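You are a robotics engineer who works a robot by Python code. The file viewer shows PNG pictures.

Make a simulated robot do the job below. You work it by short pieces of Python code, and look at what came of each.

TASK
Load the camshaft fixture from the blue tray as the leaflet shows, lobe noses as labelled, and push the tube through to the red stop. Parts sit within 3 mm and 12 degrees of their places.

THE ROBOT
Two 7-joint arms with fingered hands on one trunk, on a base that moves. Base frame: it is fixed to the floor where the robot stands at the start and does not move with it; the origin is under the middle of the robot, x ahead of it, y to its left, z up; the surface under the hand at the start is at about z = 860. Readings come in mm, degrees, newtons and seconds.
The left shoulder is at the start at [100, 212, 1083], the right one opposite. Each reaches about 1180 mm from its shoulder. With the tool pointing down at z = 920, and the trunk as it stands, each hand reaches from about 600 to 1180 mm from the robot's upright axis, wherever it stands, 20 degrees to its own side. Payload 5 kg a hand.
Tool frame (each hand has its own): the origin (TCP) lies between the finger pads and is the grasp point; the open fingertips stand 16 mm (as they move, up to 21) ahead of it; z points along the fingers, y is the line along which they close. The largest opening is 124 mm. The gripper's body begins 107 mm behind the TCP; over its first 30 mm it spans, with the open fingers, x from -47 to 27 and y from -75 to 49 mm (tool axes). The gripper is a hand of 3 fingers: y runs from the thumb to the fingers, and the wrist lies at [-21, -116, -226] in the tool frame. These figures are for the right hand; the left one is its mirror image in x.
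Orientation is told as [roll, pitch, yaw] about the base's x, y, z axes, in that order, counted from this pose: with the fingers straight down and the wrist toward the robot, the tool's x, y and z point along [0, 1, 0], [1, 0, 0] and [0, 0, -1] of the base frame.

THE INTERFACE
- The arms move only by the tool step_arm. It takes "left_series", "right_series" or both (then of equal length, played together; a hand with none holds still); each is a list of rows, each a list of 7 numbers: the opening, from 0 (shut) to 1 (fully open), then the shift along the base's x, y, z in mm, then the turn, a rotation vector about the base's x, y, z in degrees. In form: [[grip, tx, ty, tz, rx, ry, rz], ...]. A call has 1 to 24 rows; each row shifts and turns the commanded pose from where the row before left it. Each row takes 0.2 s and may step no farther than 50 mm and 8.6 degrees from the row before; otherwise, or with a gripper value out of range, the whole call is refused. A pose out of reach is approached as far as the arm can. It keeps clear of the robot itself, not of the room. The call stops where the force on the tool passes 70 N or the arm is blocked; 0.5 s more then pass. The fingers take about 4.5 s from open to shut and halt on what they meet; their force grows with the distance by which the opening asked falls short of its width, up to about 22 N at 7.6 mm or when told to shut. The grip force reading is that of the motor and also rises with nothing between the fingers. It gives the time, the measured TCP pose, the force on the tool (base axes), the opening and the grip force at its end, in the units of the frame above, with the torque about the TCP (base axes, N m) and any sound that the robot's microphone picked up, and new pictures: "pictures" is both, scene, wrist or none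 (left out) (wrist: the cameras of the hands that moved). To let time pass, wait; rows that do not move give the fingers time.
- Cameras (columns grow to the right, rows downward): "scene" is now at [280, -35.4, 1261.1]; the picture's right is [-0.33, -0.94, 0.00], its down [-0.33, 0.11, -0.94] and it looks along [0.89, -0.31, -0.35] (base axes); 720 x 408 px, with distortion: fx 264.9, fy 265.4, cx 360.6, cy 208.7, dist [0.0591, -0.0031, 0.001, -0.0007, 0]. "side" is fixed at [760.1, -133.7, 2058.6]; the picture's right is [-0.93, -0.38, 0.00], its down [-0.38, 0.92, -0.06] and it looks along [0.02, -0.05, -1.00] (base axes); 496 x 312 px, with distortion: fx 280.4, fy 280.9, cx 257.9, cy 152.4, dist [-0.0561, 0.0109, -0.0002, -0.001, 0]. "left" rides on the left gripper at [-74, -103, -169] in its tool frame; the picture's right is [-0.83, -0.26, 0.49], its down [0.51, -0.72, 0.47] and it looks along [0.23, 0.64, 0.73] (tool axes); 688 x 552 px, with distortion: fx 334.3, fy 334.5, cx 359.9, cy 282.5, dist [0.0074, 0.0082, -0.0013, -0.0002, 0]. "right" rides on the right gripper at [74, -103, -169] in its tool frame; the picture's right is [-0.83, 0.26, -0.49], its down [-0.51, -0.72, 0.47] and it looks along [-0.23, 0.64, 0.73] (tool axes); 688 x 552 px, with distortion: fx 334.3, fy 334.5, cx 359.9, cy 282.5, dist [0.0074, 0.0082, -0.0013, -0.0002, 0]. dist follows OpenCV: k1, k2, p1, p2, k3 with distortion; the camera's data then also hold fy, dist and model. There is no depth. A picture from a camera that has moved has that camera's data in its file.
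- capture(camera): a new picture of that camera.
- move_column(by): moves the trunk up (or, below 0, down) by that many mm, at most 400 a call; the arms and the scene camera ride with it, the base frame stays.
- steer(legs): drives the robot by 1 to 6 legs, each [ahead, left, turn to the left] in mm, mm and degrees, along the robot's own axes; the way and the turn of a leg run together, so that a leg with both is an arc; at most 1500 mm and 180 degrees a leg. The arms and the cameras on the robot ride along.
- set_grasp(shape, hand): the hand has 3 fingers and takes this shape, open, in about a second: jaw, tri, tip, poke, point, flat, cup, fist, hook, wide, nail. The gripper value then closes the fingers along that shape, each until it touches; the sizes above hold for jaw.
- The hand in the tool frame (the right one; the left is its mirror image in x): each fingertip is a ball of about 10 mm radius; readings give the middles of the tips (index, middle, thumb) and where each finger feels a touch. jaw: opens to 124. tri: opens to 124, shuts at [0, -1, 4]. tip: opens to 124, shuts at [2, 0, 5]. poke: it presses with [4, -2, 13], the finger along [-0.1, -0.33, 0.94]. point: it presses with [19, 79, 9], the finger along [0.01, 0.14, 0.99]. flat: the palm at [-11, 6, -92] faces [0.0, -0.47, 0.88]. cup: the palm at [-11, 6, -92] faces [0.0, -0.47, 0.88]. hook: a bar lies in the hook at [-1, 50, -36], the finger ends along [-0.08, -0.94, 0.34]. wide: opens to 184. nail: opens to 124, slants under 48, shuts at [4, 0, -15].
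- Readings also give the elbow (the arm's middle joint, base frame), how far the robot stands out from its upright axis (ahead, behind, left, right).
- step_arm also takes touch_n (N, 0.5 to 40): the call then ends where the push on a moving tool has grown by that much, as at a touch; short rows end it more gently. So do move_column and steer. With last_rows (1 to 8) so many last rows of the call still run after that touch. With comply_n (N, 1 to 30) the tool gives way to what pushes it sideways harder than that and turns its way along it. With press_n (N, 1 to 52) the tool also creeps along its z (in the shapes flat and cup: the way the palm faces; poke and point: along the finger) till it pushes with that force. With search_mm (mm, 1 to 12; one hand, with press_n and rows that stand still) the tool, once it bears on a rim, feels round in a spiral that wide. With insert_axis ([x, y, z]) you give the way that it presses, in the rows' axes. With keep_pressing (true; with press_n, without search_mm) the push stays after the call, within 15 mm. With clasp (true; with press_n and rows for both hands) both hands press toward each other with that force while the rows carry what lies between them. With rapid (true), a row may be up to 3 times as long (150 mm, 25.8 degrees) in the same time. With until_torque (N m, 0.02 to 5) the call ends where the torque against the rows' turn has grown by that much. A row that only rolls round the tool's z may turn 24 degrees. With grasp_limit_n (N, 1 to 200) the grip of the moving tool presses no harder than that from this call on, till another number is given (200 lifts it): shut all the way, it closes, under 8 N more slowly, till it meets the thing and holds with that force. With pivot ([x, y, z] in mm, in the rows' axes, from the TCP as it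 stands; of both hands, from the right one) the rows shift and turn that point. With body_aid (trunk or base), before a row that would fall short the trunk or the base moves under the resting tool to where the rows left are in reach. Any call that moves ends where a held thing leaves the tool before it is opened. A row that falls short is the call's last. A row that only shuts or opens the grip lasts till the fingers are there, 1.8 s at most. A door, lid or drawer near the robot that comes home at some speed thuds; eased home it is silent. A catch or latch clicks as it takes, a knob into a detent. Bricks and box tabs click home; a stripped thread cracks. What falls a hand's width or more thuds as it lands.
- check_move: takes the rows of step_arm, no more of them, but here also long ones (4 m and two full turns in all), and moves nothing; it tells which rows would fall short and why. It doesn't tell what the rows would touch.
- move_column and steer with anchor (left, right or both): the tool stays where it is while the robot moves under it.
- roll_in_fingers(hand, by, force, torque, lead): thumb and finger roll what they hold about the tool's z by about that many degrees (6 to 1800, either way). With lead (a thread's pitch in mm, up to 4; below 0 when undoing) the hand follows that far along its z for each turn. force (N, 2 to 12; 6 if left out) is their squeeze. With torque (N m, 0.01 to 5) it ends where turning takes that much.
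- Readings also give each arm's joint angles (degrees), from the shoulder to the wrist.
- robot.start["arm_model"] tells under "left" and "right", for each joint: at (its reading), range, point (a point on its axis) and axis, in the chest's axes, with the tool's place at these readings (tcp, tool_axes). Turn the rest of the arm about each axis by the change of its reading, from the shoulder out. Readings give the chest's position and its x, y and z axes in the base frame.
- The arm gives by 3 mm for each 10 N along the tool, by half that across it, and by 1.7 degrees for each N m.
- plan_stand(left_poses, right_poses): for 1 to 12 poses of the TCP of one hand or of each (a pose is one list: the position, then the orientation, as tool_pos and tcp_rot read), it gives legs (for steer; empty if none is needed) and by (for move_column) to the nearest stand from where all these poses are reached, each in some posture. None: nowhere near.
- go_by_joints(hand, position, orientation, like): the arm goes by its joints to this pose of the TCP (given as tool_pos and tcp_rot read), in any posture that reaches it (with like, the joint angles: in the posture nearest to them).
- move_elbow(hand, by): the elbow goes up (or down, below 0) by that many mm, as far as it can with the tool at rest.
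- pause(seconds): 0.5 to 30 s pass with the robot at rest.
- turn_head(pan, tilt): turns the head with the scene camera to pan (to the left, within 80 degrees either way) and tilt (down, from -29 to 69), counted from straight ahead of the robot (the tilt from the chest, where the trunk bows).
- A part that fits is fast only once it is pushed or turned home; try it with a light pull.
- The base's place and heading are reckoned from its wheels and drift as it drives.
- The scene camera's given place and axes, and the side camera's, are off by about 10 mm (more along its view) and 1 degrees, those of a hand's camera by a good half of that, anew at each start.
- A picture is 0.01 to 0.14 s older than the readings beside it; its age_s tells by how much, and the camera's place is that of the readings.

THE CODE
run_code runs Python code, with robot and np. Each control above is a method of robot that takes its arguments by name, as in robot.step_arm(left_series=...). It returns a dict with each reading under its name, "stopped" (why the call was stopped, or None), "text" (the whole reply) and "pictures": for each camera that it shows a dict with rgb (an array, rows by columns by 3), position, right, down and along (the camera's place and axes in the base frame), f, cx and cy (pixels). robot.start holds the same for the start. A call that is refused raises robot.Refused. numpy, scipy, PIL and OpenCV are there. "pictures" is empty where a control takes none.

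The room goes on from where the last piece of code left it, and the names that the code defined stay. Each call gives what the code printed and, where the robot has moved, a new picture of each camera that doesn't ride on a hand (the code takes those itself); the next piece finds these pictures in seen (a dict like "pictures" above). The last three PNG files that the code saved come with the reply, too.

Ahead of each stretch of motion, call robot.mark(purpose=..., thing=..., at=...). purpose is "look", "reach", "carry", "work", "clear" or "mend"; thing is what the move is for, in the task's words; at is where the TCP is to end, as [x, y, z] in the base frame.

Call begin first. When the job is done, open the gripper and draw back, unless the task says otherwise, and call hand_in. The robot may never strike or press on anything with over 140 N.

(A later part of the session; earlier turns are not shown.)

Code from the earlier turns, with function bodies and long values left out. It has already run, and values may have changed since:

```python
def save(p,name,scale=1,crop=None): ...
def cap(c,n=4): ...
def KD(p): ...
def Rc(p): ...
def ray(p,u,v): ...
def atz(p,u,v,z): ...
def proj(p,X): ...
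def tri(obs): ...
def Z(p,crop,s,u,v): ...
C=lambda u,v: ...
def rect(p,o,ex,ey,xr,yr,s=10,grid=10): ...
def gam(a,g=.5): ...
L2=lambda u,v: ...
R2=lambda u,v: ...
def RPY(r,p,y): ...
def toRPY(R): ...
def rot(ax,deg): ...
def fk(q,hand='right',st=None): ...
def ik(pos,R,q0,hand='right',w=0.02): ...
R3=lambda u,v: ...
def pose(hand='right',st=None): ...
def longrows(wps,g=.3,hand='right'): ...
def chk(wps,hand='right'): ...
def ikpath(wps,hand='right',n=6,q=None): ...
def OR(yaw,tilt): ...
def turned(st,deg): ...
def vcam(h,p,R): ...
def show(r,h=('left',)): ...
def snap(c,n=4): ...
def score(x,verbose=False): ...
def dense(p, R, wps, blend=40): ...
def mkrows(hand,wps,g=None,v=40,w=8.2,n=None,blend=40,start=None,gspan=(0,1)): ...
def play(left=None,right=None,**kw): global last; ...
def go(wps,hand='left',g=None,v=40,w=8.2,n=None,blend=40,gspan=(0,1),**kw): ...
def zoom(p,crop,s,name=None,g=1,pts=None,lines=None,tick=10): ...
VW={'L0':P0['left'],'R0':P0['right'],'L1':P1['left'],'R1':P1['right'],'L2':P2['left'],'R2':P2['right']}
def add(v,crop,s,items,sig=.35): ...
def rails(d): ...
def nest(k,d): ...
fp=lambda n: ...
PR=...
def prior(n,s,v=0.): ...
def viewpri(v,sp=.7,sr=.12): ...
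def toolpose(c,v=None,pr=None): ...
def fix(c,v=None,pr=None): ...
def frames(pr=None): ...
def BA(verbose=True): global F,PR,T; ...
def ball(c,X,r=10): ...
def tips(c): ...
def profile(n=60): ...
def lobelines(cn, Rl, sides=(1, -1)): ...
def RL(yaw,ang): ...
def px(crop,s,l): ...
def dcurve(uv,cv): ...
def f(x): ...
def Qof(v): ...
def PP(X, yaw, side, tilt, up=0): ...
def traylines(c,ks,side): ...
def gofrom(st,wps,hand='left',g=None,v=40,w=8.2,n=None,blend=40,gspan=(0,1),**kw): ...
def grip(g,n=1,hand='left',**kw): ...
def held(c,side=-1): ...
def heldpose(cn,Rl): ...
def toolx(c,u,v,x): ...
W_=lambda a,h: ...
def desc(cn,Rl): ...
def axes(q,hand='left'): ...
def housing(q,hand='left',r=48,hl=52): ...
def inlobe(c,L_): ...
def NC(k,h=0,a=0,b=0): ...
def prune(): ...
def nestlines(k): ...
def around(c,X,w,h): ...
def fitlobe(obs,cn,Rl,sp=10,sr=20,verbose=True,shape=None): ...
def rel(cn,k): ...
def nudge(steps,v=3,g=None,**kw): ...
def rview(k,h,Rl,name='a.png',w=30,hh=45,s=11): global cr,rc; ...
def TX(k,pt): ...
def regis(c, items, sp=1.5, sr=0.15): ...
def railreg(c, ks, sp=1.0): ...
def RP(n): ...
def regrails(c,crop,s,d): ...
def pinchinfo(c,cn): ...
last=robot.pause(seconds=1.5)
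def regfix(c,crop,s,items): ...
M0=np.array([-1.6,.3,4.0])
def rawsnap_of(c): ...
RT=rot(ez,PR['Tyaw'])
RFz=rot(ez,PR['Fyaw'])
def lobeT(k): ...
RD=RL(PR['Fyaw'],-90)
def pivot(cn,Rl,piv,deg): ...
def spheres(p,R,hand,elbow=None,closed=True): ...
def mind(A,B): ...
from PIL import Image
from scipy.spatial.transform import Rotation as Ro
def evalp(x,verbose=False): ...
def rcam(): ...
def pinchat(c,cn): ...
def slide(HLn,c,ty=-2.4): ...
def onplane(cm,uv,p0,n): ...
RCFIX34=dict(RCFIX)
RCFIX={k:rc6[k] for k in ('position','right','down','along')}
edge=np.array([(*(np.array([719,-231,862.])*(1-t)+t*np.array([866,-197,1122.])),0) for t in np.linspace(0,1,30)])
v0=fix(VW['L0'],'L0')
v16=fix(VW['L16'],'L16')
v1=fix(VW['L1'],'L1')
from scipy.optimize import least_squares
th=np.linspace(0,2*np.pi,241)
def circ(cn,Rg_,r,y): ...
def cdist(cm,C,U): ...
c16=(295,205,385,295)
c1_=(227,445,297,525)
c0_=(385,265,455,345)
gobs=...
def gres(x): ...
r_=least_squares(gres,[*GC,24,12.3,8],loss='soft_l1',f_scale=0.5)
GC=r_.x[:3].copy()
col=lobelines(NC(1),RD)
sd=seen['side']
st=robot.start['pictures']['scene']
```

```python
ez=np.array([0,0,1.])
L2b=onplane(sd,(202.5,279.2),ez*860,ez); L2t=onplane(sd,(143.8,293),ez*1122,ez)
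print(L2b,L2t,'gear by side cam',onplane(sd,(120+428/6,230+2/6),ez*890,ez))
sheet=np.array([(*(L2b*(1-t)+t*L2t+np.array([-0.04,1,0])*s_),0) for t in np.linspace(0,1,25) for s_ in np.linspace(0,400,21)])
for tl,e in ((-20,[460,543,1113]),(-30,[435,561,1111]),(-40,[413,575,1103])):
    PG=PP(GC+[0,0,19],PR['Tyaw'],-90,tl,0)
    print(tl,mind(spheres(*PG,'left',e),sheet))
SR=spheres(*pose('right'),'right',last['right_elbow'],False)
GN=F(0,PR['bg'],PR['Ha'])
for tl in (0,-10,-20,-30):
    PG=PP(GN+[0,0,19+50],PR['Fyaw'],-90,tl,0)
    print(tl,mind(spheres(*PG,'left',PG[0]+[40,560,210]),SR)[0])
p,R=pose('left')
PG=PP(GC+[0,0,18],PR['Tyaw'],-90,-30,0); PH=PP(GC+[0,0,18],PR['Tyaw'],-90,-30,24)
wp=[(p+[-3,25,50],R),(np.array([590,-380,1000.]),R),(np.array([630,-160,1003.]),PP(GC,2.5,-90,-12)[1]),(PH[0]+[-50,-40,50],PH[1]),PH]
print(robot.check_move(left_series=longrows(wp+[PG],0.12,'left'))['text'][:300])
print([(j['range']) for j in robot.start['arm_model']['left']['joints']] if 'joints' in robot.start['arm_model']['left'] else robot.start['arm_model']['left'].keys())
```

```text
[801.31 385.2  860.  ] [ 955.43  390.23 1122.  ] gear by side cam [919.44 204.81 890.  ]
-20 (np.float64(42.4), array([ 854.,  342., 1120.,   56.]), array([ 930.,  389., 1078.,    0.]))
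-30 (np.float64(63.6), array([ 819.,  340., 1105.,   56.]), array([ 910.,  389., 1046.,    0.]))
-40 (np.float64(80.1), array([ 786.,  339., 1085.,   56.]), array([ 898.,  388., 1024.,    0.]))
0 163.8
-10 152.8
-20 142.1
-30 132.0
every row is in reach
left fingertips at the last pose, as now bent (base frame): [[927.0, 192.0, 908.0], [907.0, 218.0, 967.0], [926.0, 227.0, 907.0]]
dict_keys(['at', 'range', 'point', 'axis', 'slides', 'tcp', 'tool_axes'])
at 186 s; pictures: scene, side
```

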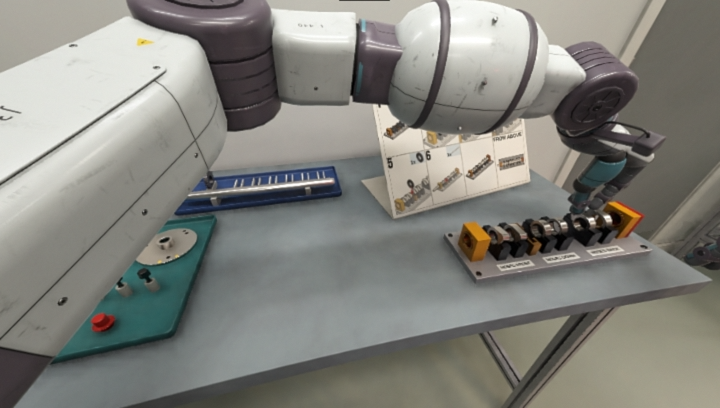

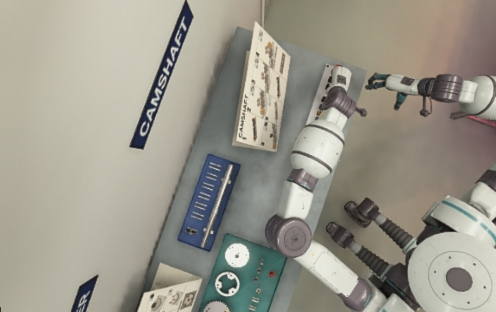

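```python
GP=RT@np.array([-7.5,0,16.6])
PG=PP(GC+GP,PR['Tyaw'],-90,-30,0); PH=PP(GC+GP,PR['Tyaw'],-90,-30,22)
wp=[(p+[-3,25,50],R),(np.array([590,-380,1000.]),R),(np.array([630,-160,1003.]),PP(GC,2.5,-90,-12)[1]),(PH[0]+[-50,-40,50],PH[1]),PH]
assert abs(toRPY(PH[1])[2]+85)<2
robot.mark(purpose="reach",thing="gear in the blue tray",at=[float(v) for v in PG[0]])
go(wp,v=44)
c=fix(snap('left')); c=fix(snap('left'))
def gearlines(cn,Rg_): return [(circ(cn,Rg_,24,3.9),(0,255,0)),(circ(cn,Rg_,12.4,3.9),(0,255,0)),(circ(cn,Rg_,24,-3.9),(255,0,255))]
crG=(320,300,470,430)
zoom(c,crG,6,'c.png',g=0.6,lines=gearlines(GC,RT))
zoom(c,crG,6,'b.png',g=0.6)
Image.fromarray(c['rgb']).save('a.png'); CG0=c
```

```text
t 190.7 stopped None base [0.5, -0.1, -20.4]
left [914.9, 210.4, 932.5] [30.1, -6.8, -85.2] F [0.2, -0.4, -0.1] T [0.0, -0.01, 0.0] open 15.6 gf 0.0 tips [[-3.4, 16.9, 5.0], [12.0, -4.5, -57.2], [-0.1, -18.8, 4.4]] q [140.6, 81.4, -100.4, 96.4, 114.2, -44.9, -67.1] elbow [430.3, 565.1, 1099.5]
{"left joints allow a turn about the tool's z of": [140.0, -30.0]}
at 191 s; pictures: scene, side, c.png, b.png, a.png
```

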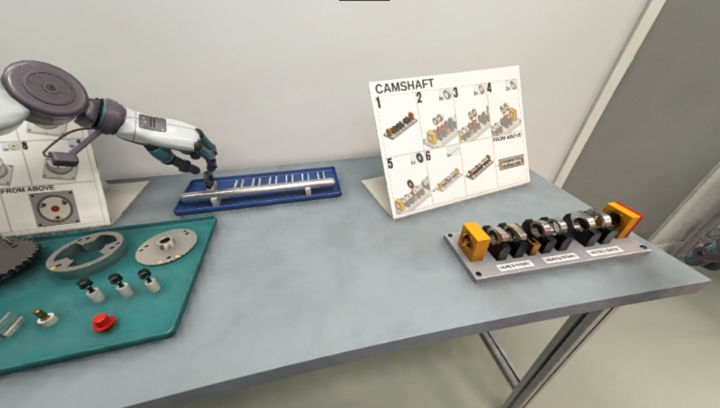

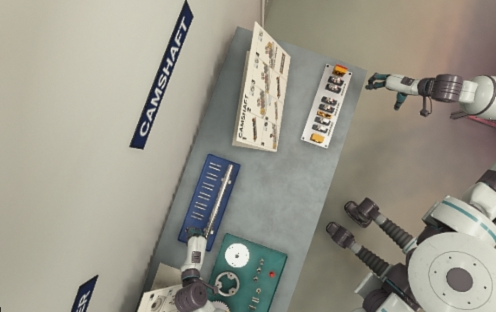

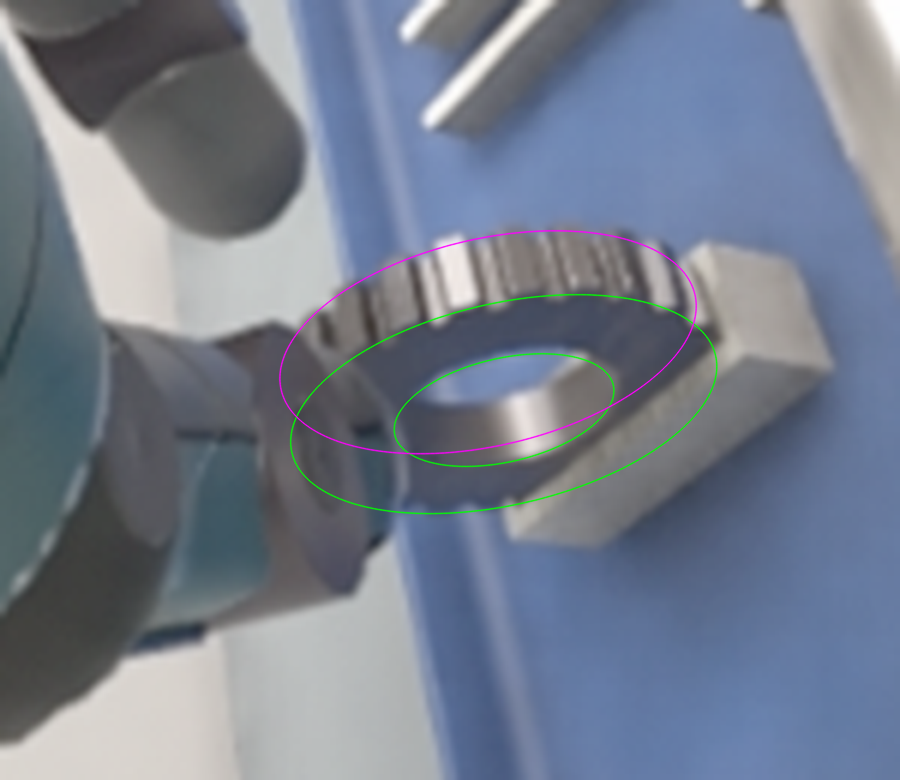

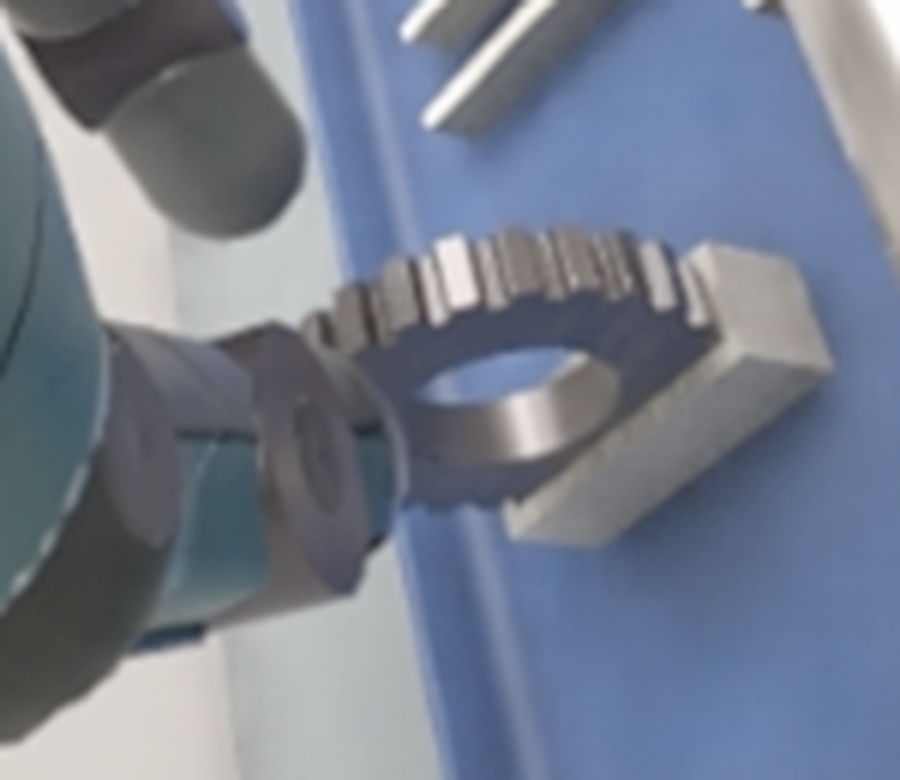

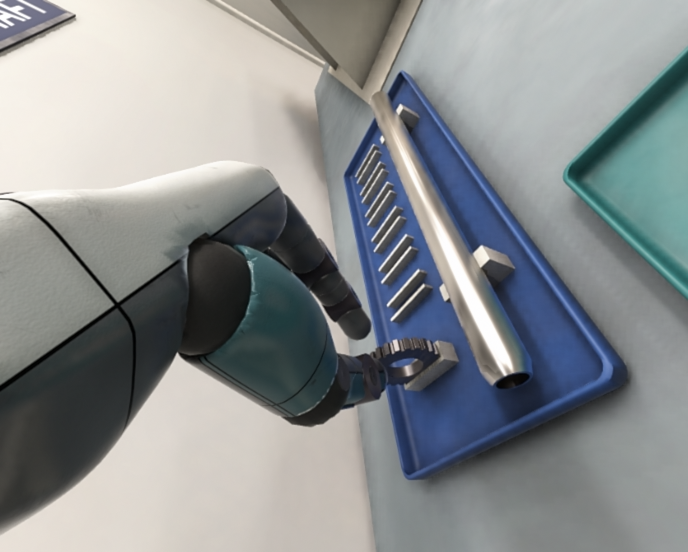

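```python
def fitgear(obs,cn0,R0,sp=1.5,sr=0.5):
    def f(x):
        Rg_=Ro.from_rotvec(np.radians(R0@np.array([x[3],0,x[4]]))).as_matrix()@R0; o=[]
        for cm,kd,sd_,U in obs: o+=[v/0.4 for v in cdist(cm,circ(cn0+x[:3],Rg_,24 if kd=='o' else 12.4,sd_*3.9),U)]
        return o+list(x[:3]/sp)+list(x[3:]/sr)
    r=least_squares(f,np.zeros(5),loss='soft_l1'); x=r.x
    print('gear d',x,'res',np.std(r.fun[:-5])*0.4)
    return cn0+x[:3],Ro.from_rotvec(np.radians(R0@np.array([x[3],0,x[4]]))).as_matrix()@R0
obs=[(c,'o',-1,px(crG,6,[(312,317),(350,284),(398,257),(452,237),(512,227),(570,226),(620,231),(655,242)])),
(c,'o',1,px(crG,6,[(355,348),(405,325),(463,305),(525,293),(580,291),(630,296),(665,308),(700,323),(490,508),(440,511)])),
(c,'b',1,px(crG,6,[(412,398),(460,365),(530,347),(590,353),(620,380),(595,420),(530,457),(460,460)]))]
gc,gR=fitgear(obs,GC,RT,1.2)
PG=PP(gc+GP,PR['Tyaw'],-90,-30,0)
gofrom((c['tp'],c['tR']),[PG],v=5,touch_n=4)
c=fix(snap('left'))
print(PG[0],c['tp'])
zoom(c,crG,6,'c.png',g=0.6,lines=gearlines(c['tp']+c['tR']@M0-GP,RT))
```

```text
gear d [-0.64 -0.22 -0.32  0.66  0.03] res 0.35134528862302794
t 192.4 stopped None base [0.5, -0.1, -20.4]
left [918.2, 210.1, 912.6] [30.1, -6.8, -84.6] F [0.5, -0.5, -0.6] T [0.0, 0.01, -0.01] open 15.6 gf 0.0 tips [[-3.4, 16.9, 5.0], [12.0, -4.5, -57.2], [-0.1, -18.8, 4.4]] q [138.4, 81.4, -100.6, 96.4, 114.0, -42.7, -67.6] elbow [433.3, 564.4, 1094.0]
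{"left joints allow a turn about the tool's z of": [140.0, -30.0]}
[917.07 209.29 911.11] [918.65 209.8  911.63]
at 192 s; pictures: scene, side, c.png
```

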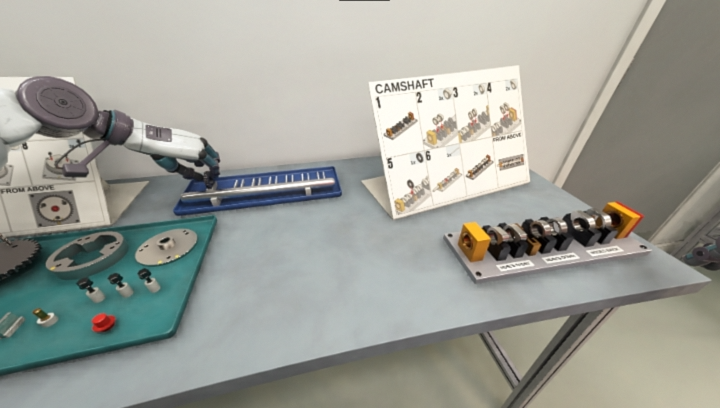

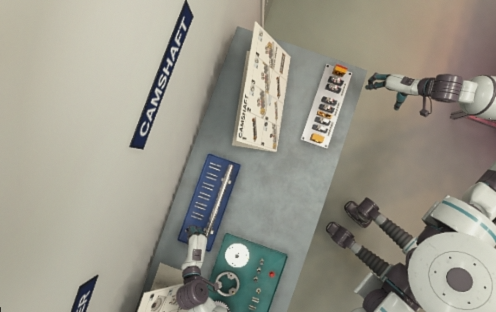

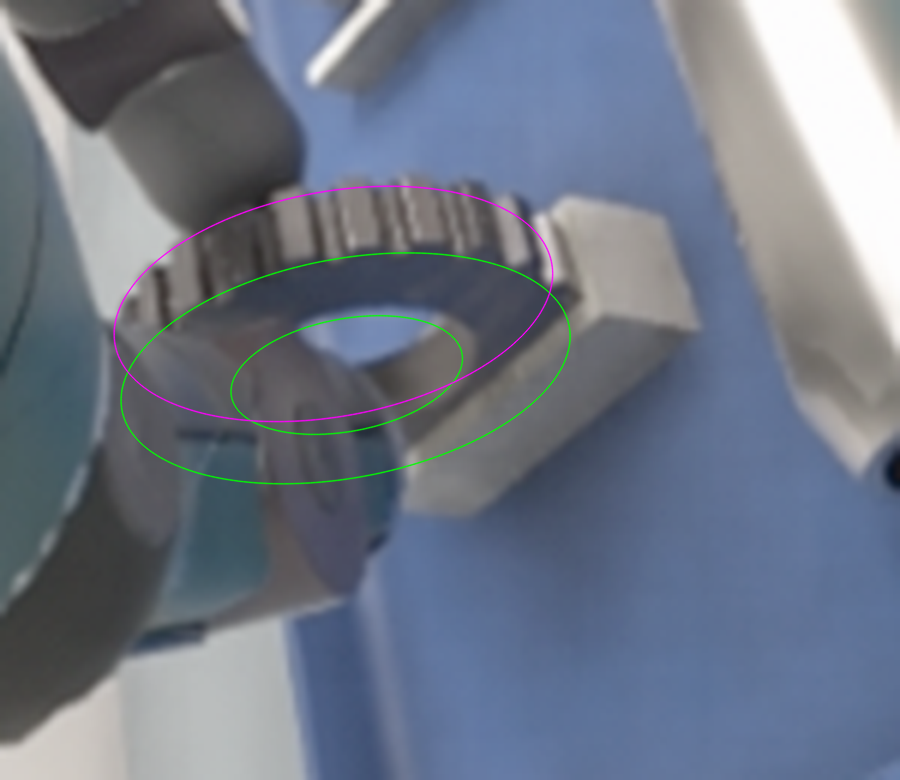

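```python
grip(0.0,1)
t=last['left_touch']
if t[0] is not None and t[2] is not None:
    p,R=pose('left')
    robot.mark(purpose="carry",thing="gear into the orange nest",at=[float(v) for v in GN+[0,0,26]])
    go([(p+[0,0,18],R),(p+[-2,-1,32],R)],v=5,blend=5,touch_n=6)
c=fix(snap('left'))
zoom(c,crG,6,'c.png',g=0.6,lines=gearlines(c['tp']+c['tR']@M0-GP,RT))
zoom(c,crG,6,'b.png',g=0.6)
```

```text
t 193.7 stopped None base [0.6, -0.2, -20.4]
left [919.5, 208.5, 911.6] [30.2, -6.9, -84.5] F [1.5, -0.9, 0.1] T [-0.13, -0.01, 0.18] open 3.8 gf 22.5 tips [[-13.4, 10.1, 4.8], [11.8, -5.5, -63.9], [0.8, -10.3, 3.0]] q [138.5, 81.4, -100.6, 96.4, 114.0, -42.6, -67.5] elbow [433.3, 564.4, 1094.0]
{'left_mean force': [0.08, -0.2, 0.17], 'left_touch': [[-11.8, 3.3, 4.5], None, [-1.6, -2.8, 3.3]], 'right_mean force': [0.02, -0.03, 0.01], "left joints allow a turn about the tool's z of": [140.0, -30.0]}
t 195.8 stopped None base [0.5, -0.2, -20.4]
left [916.5, 209.0, 943.1] [30.0, -6.7, -84.6] F [0.1, -0.8, -0.2] T [0.0, 0.0, 0.0] open 2.0 gf 22.2 tips [[-8.1, 9.8, 4.6], [11.7, -2.4, -70.6], [1.0, -9.6, 2.6]] q [139.7, 81.3, -98.4, 96.4, 113.1, -45.8, -65.5] elbow [429.6, 564.9, 1093.1]
{'left_touch': [[-5.3, 3.5, 4.7], None, [-1.9, -2.9, 3.8]], "left joints allow a turn about the tool's z of": [140.0, -30.0]}
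at 196 s; pictures: scene, side, c.png, b.png
```

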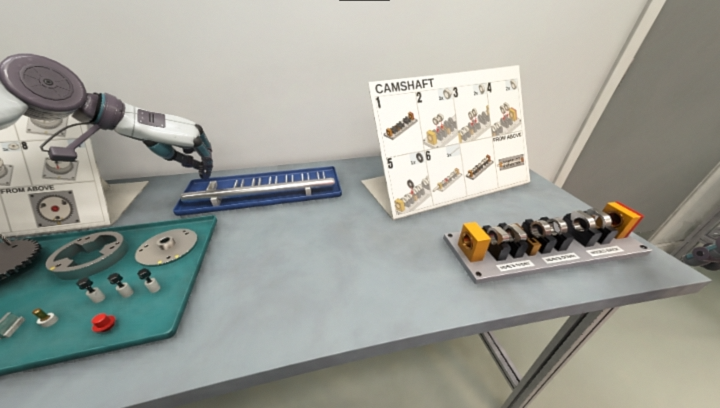

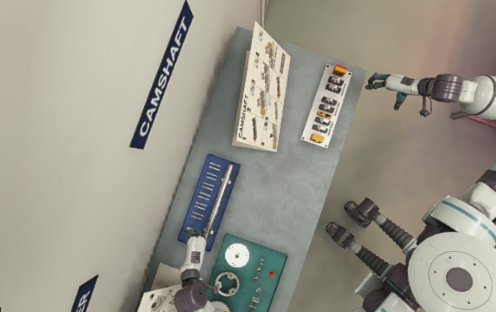

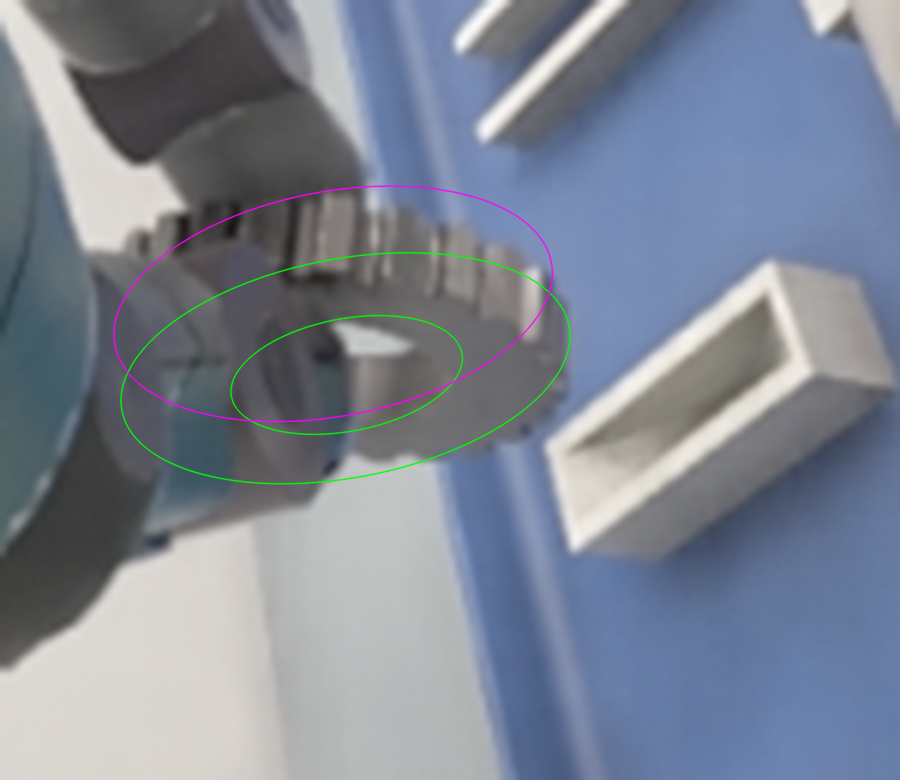

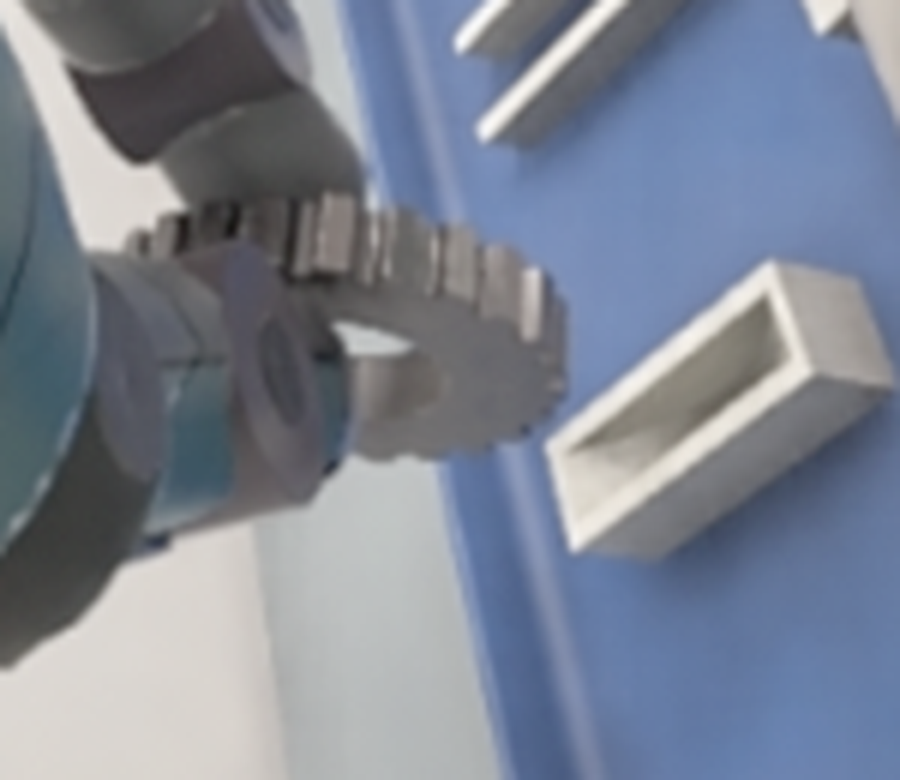

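```python
grip(0.0,2,grasp_limit_n=10)
c=fix(snap('left'))
zoom(c,crG,6,'c.png',g=0.6,lines=gearlines(c['tp']+c['tR']@M0-GP,RT))
zoom(c,crG,6,'b.png',g=0.6)
```

```text
t 196.7 stopped None base [0.6, -0.1, -20.4]
left [916.3, 209.5, 943.4] [30.0, -6.7, -84.6] F [-0.5, 0.0, -1.7] T [-0.01, 0.04, 0.03] open 1.0 gf 11.2 tips [[-3.1, 11.0, 5.5], [11.7, -2.4, -70.6], [-5.5, -10.7, 4.1]] q [139.7, 81.3, -98.4, 96.4, 113.1, -45.8, -65.5] elbow [429.6, 564.9, 1093.1]
{'left_mean force': [0.13, 0.1, -1.15], 'left_touch': [[-4.3, 5.3, 5.2], None, [-4.0, -3.0, 4.7]], 'right_mean force': [0.31, 0.08, 0.39], "left joints allow a turn about the tool's z of": [140.0, -30.0]}
at 197 s; pictures: scene, side, c.png, b.png
```

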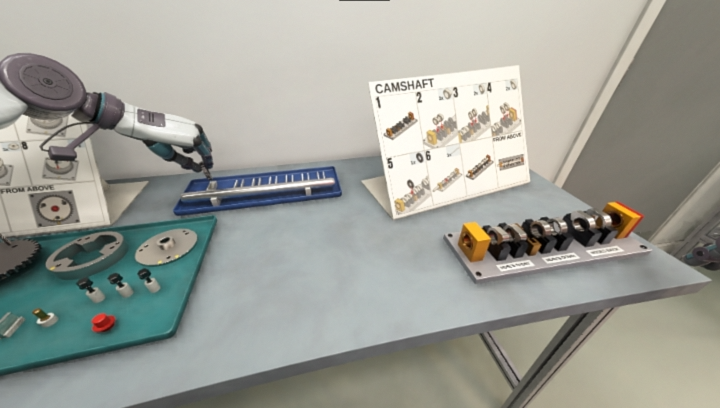

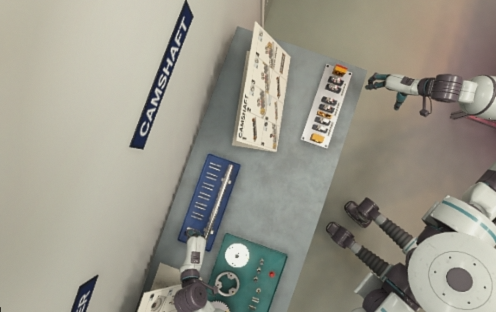

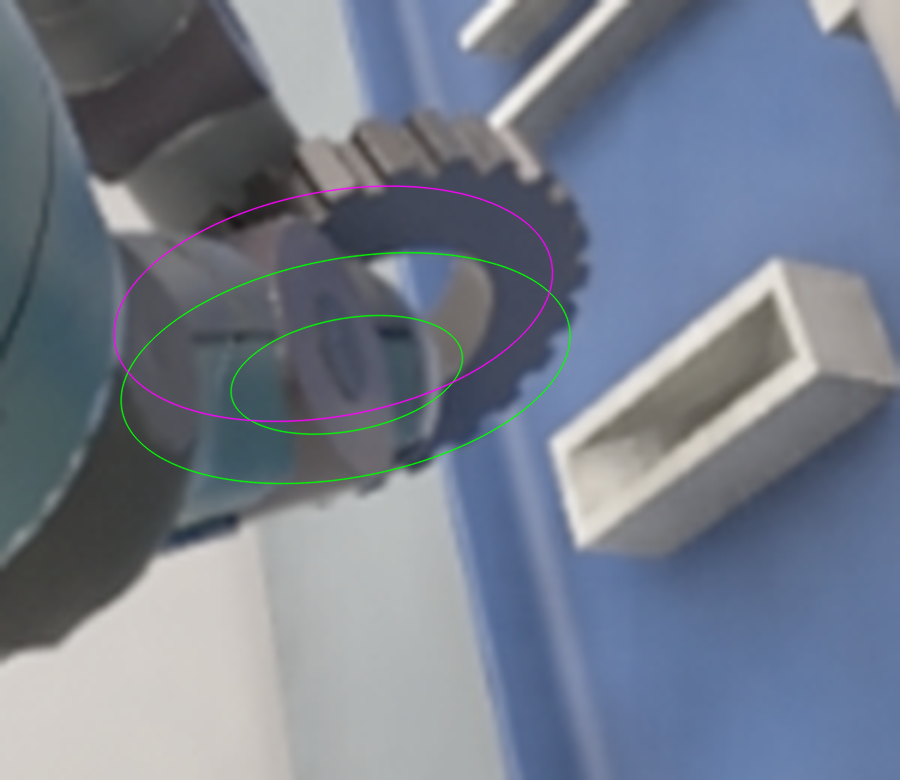

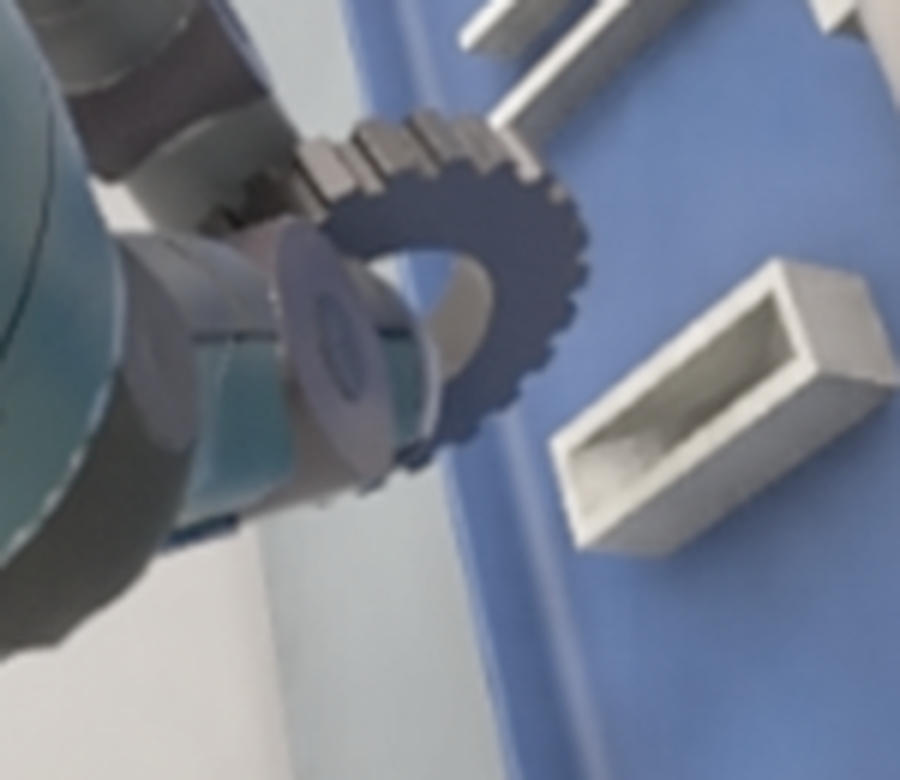

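```python
cprev=c
c=fix(snap('left'))
zoom(c,crG,6,'b.png',g=0.6)
obs=[(cprev,'o',-1,px(crG,6,[(215,212),(258,175),(315,141),(368,120),(422,110),(468,113)])),
(cprev,'o',1,px(crG,6,[(345,193),(403,170),(457,159),(503,162),(545,178),(575,205),(589,240),(588,280),(576,318),(553,357),(518,397),(475,435),(425,465),(370,490)])),
(cprev,'b',1,px(crG,6,[(375,258),(420,248),(465,254),(493,285),(487,335),(450,380)])),
(cprev,'b',-1,px(crG,6,[(452,260),(440,292),(425,315)]))]
gc,gR=fitgear(obs,cprev['tp']+cprev['tR']@M0-GP,RT,4,20)
zoom(c,crG,6,'c.png',g=0.6,lines=gearlines(c['tp']+c['tR']@cprev['tR'].T@(gc-cprev['tp']),gR))
print('tool',cprev['tR'].T@(gc-cprev['tp']),cprev['tR'].T@gR[:,1])
for t in (last['left_touch'][0],last['left_touch'][2]):
    m=gR.T@(cprev['tp']+cprev['tR']@np.array(t)-gc); print(m,np.hypot(m[0],m[2]))
print({k:v for k,v in c['st'].items() if k.startswith('left') and 'joint' not in k})
```

```text
gear d [-6.03 -0.6  -0.36 -8.09 17.38] res 0.3308746946820104
tool [-8.81 -1.27 19.34] [-0.23 -0.97 -0.1 ]
[-4.59 -5.95 14.39] 15.10207112141301
[-2.51  2.07 15.16] 15.368912268138205
{'left_tool_pos': [916.3, 209.5, 943.4], 'left_tcp_rot': [30.0, -6.7, -84.6], 'left_wrist_force': [-0.5, 0.0, -1.7], 'left_mean force': [0.13, 0.1, -1.15], 'left_ft_torque': [-0.01, 0.04, 0.03], 'left_opening': 1.0, 'left_grasp_force': 11.2, 'left_shape': 'tip', 'left_fingertips': [[-3.1, 11.0, 5.5], [11.7, -2.4, -70.6], [-5.5, -10.7, 4.1]], 'left_touch': [[-4.3, 5.3, 5.2], None, [-4.0, -3.0, 4.7]], 'left_elbow': [429.6, 564.9, 1093.1]}
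at 197 s; pictures: b.png, c.png
```

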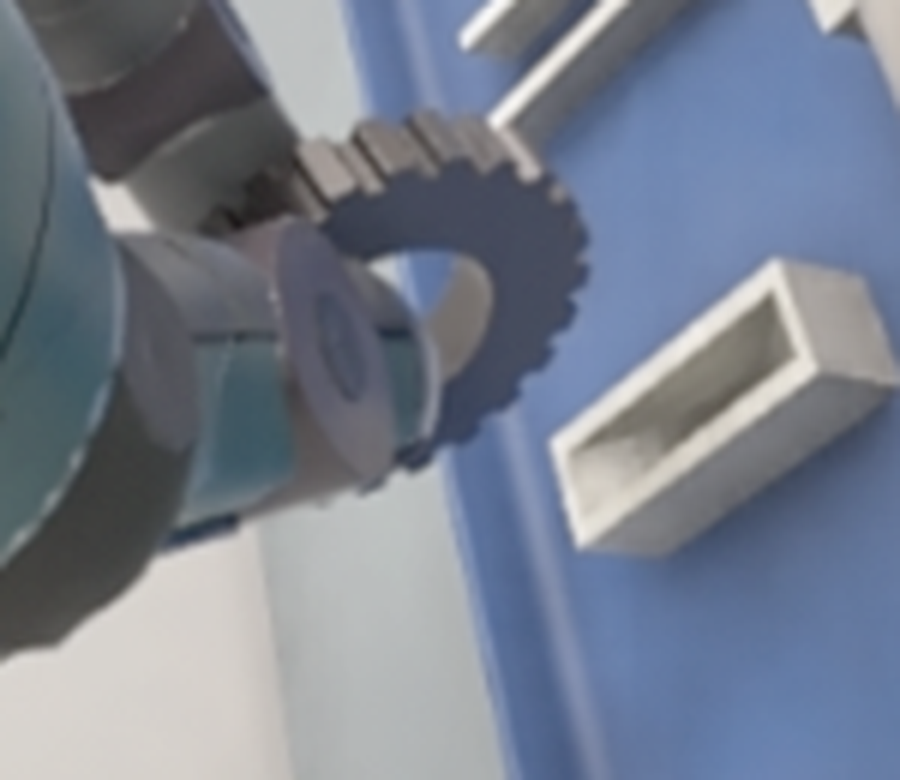

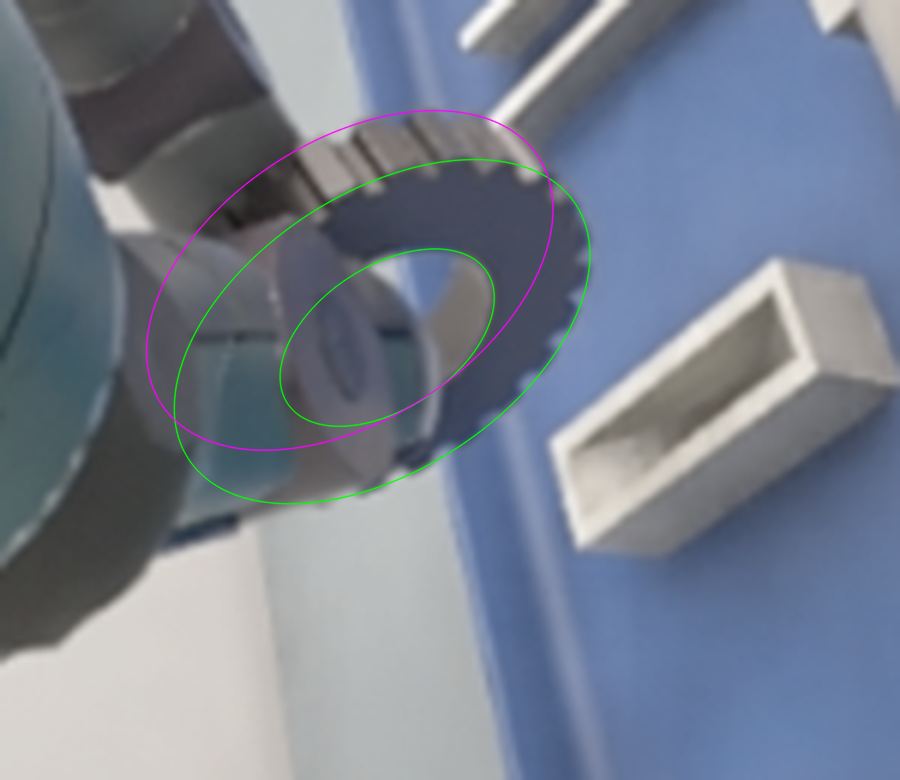

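```python
cp_=cprev['tR'].T@(cprev['position']-cprev['tp'])
g_t=cprev['tR'].T@(gc-cprev['tp']); gR_t=cprev['tR'].T@gR
u=(g_t-cp_)/np.linalg.norm(g_t-cp_)
mid=np.array([-4.15,0.3,4.9])
s_=((mid-g_t)@gR_t[:,1])/(u@gR_t[:,1]); print(s_)
HL=(g_t+u*s_*0.7,gR_t)
RG=RL(PR['Fyaw'],-12)
def GNC(h=0,a=0,b=0): return F(a,PR['bg']+b,PR['Ha']+h)
P2=heldpose(GNC(68),RG); P3=heldpose(GNC(27),RG)
print(P3[0],toRPY(P3[1]),RFz.T@(P3[0]+P3[1]@mid-GNC(27)))
p,R=pose('left')
wp=[(p+[-20,-10,35],R),(np.array([780,40,992.]),R),(np.array([615,-175,1003.]),P2[1]),(np.array([590,-350,1000.]),P2[1]),(P2[0]+[0,6,0],P2[1]),(P3[0]+[0,0,14],P3[1])]
print(robot.check_move(left_series=longrows(wp+[heldpose(GNC(0),RG)],0.0,'left'))['text'][:200])
rows=list(mkrows('left',wp,v=44,blend=35))+[[0.0,0,0,-8,0,0,0],[0.0,0,0,-6,0,0,0]]
print(len(rows),rows[0]); assert len(rows)<=24
print(min(mind(spheres(a[0]*(1-t)+b[0]*t,b[1],'left'),edge)[0] for a,b in zip(wp[:-1],wp[1:]) for t in np.linspace(0,1,10)))
```

```text
1.8700666974164168
[ 590.26 -448.7   954.22] [  17.59   -1.67 -101.95] [-0.71 -0.33 16.14]
every row is in reach
left fingertips at the last pose, as now bent (base frame): [[587.0, -461.0, 920.0], [582.0, -443.0, 998.0], [589.0, -439.0, 921.0]]
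23 [0.0, -5.676166789547324, -2.8380833947736335, 9.93329188170776, 0.0, 0.0, 0.0]
139.9
at 197 s; pictures: scene, side
```

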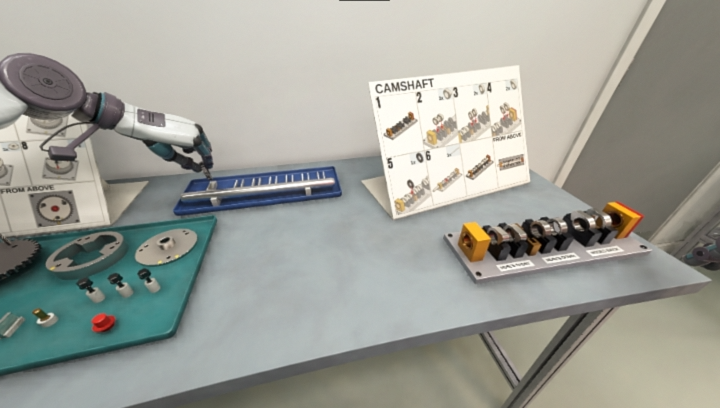

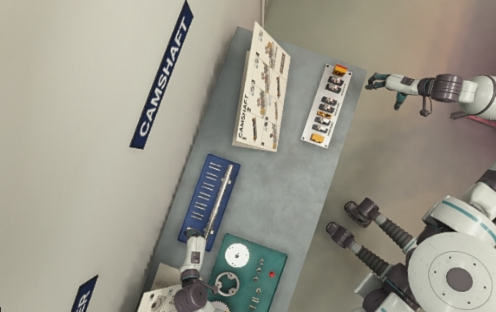

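```python
robot.mark(purpose="carry",thing="gear into the orange nest",at=[float(v) for v in heldpose(GNC(3),RG)[0]])
play(left=rows)
c=fix(snap('left')); c=fix(snap('left')); RCFIX56=dict(RCFIX); RCFIX=dict(RCFIX34); rc=rcam()
def gnest():
    P_=PR; b=P_['bg']; o=[]
    for a,w in ((P_['ag'],P_['wg']),(P_['A'],P_['Wg'])):
        o.append((np.array([F(sa*a,b+sb*w,P_['Hn']) for sa,sb in ((1,1),(1,-1),(-1,-1),(-1,1),(1,1))]),(255,0,0)))
    o.append((np.array([F(-P_['A'],b+P_['Wg'],0),F(-P_['A'],b-P_['Wg'],0)]),(255,0,0)))
    return o
crRG=(140,60,240,195)
zoom(rc,crRG,8,'a.png',g=0.7,lines=gnest()+gearlines(GNC(27),RG))
zoom(rc,crRG,8,'b.png',g=0.7)
crLG=(330,300,490,440)
zoom(c,crLG,6,'c.png',g=0.6,lines=gnest()+gearlines(c['tp']+c['tR']@HL[0],c['tR']@HL[1]))
```

```text
t 201.8 stopped None base [0.6, -0.2, -20.4]
left [591.8, -449.7, 954.3] [17.2, -1.7, -102.3] F [0.5, 0.4, -1.5] T [0.02, 0.02, -0.01] open 2.4 gf 10.4 tips [[-3.1, 11.0, 5.5], [11.7, -2.4, -70.6], [0.5, -12.6, 3.0]] q [144.6, 18.2, -99.8, 101.7, 87.1, -44.3, 2.6] elbow [625.2, 117.5, 1216.7]
{'left_touch': [[-2.0, 5.8, 4.6], None, [-2.8, -3.5, 3.9]], "left joints allow a turn about the tool's z of": [170.0, -160.0]}
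at 202 s; pictures: scene, side, a.png, b.png, c.png
```

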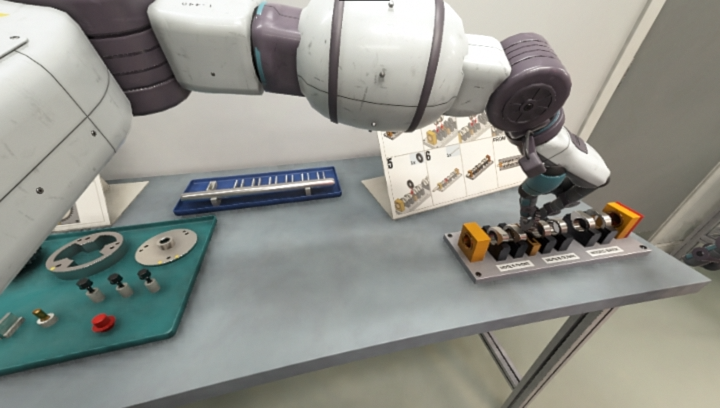

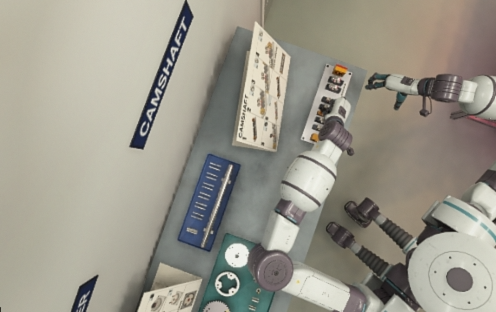

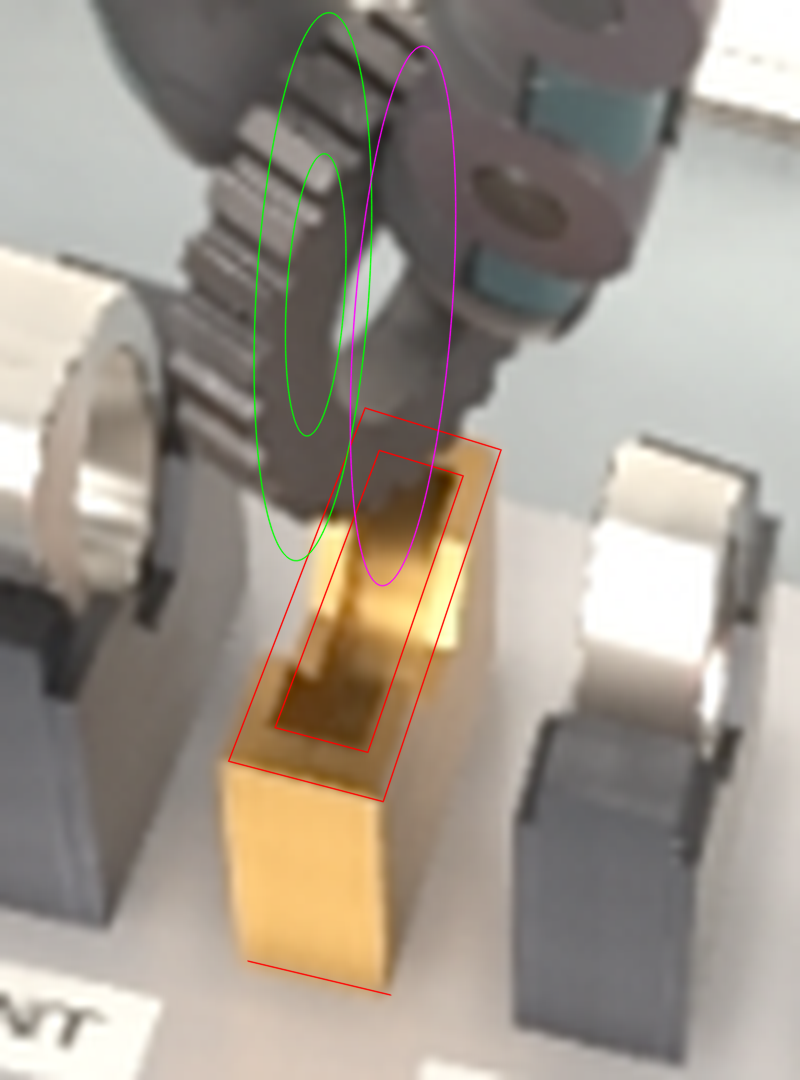

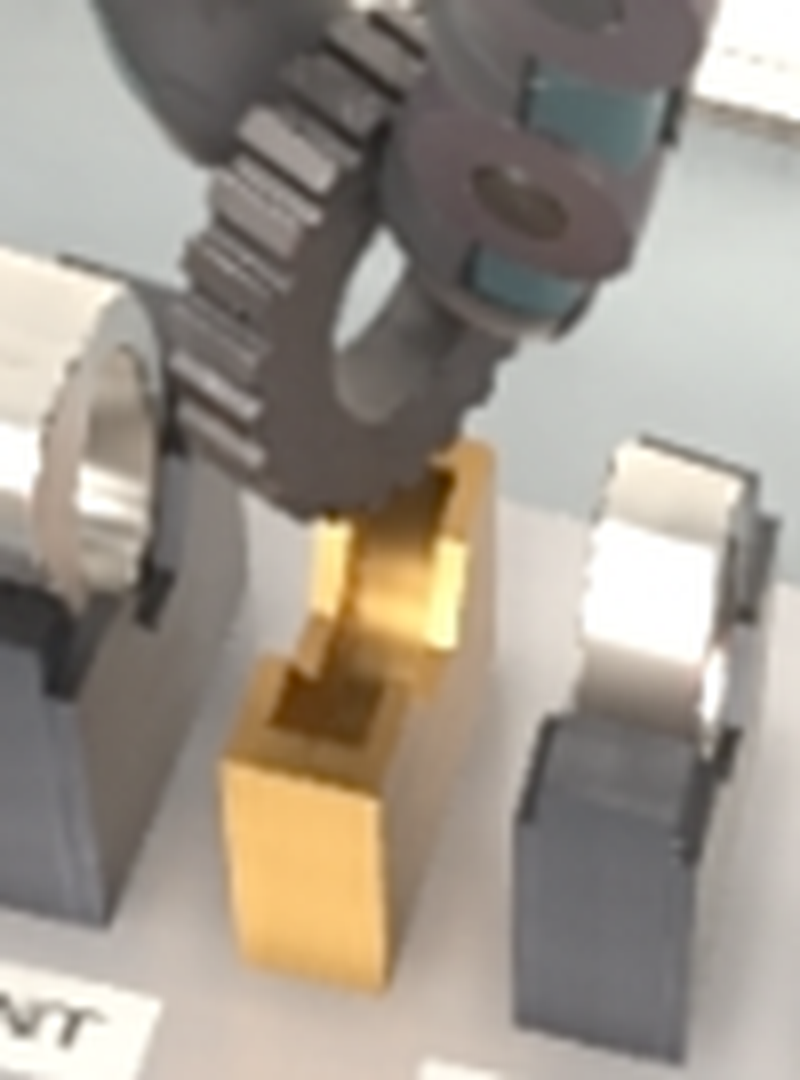

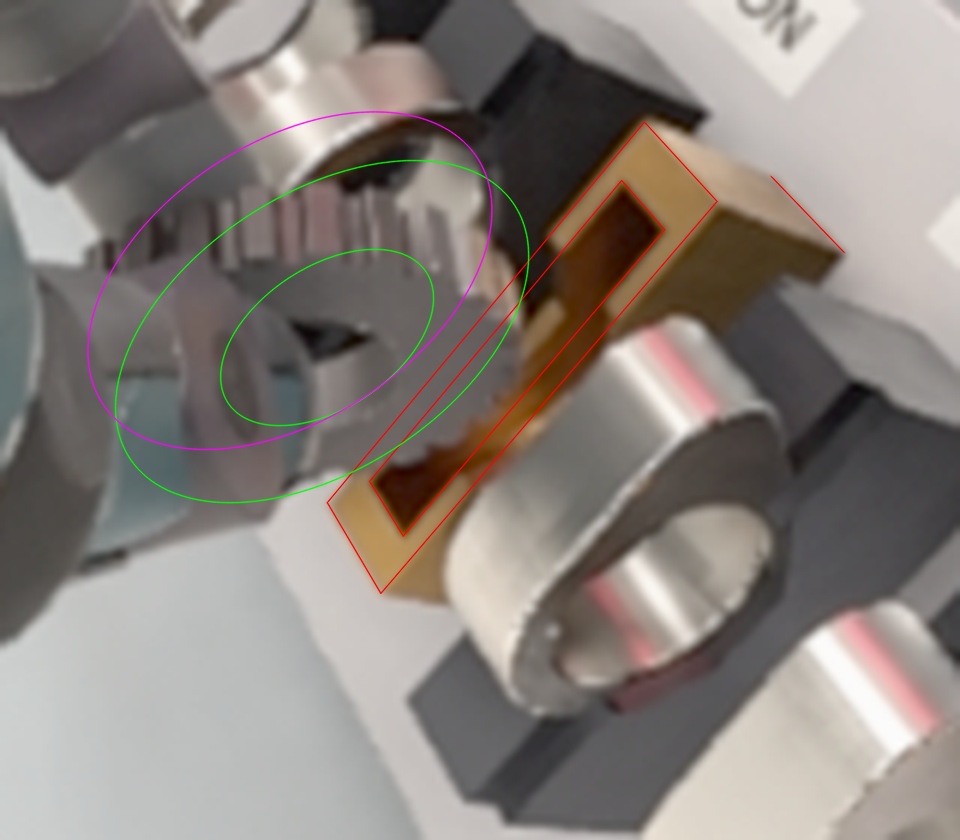

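```python
for i in range(2):
    r=robot.pause(seconds=0.6); print(r['left_fingertips'],r['left_touch'],r['left_opening'],r['left_grasp_force'])
c=fix(snap('left')); rc=rcam()
zoom(rc,crRG,8,'b.png',g=0.6)
zoom(c,crLG,6,'c.png',g=0.55)
```

```text
[[-3.1, 11.0, 5.5], [11.7, -2.4, -70.6], [0.5, -12.6, 3.0]] [[-2.7, 4.5, 5.2], None, [-1.9, -3.7, 4.0]] 2.4 9.6
[[-3.1, 11.0, 5.5], [11.7, -2.4, -70.6], [0.5, -12.6, 3.0]] [[-1.4, 4.9, 4.5], None, [-2.4, -4.0, 4.1]] 2.4 10.1
at 203 s; pictures: scene, side, b.png, c.png
```

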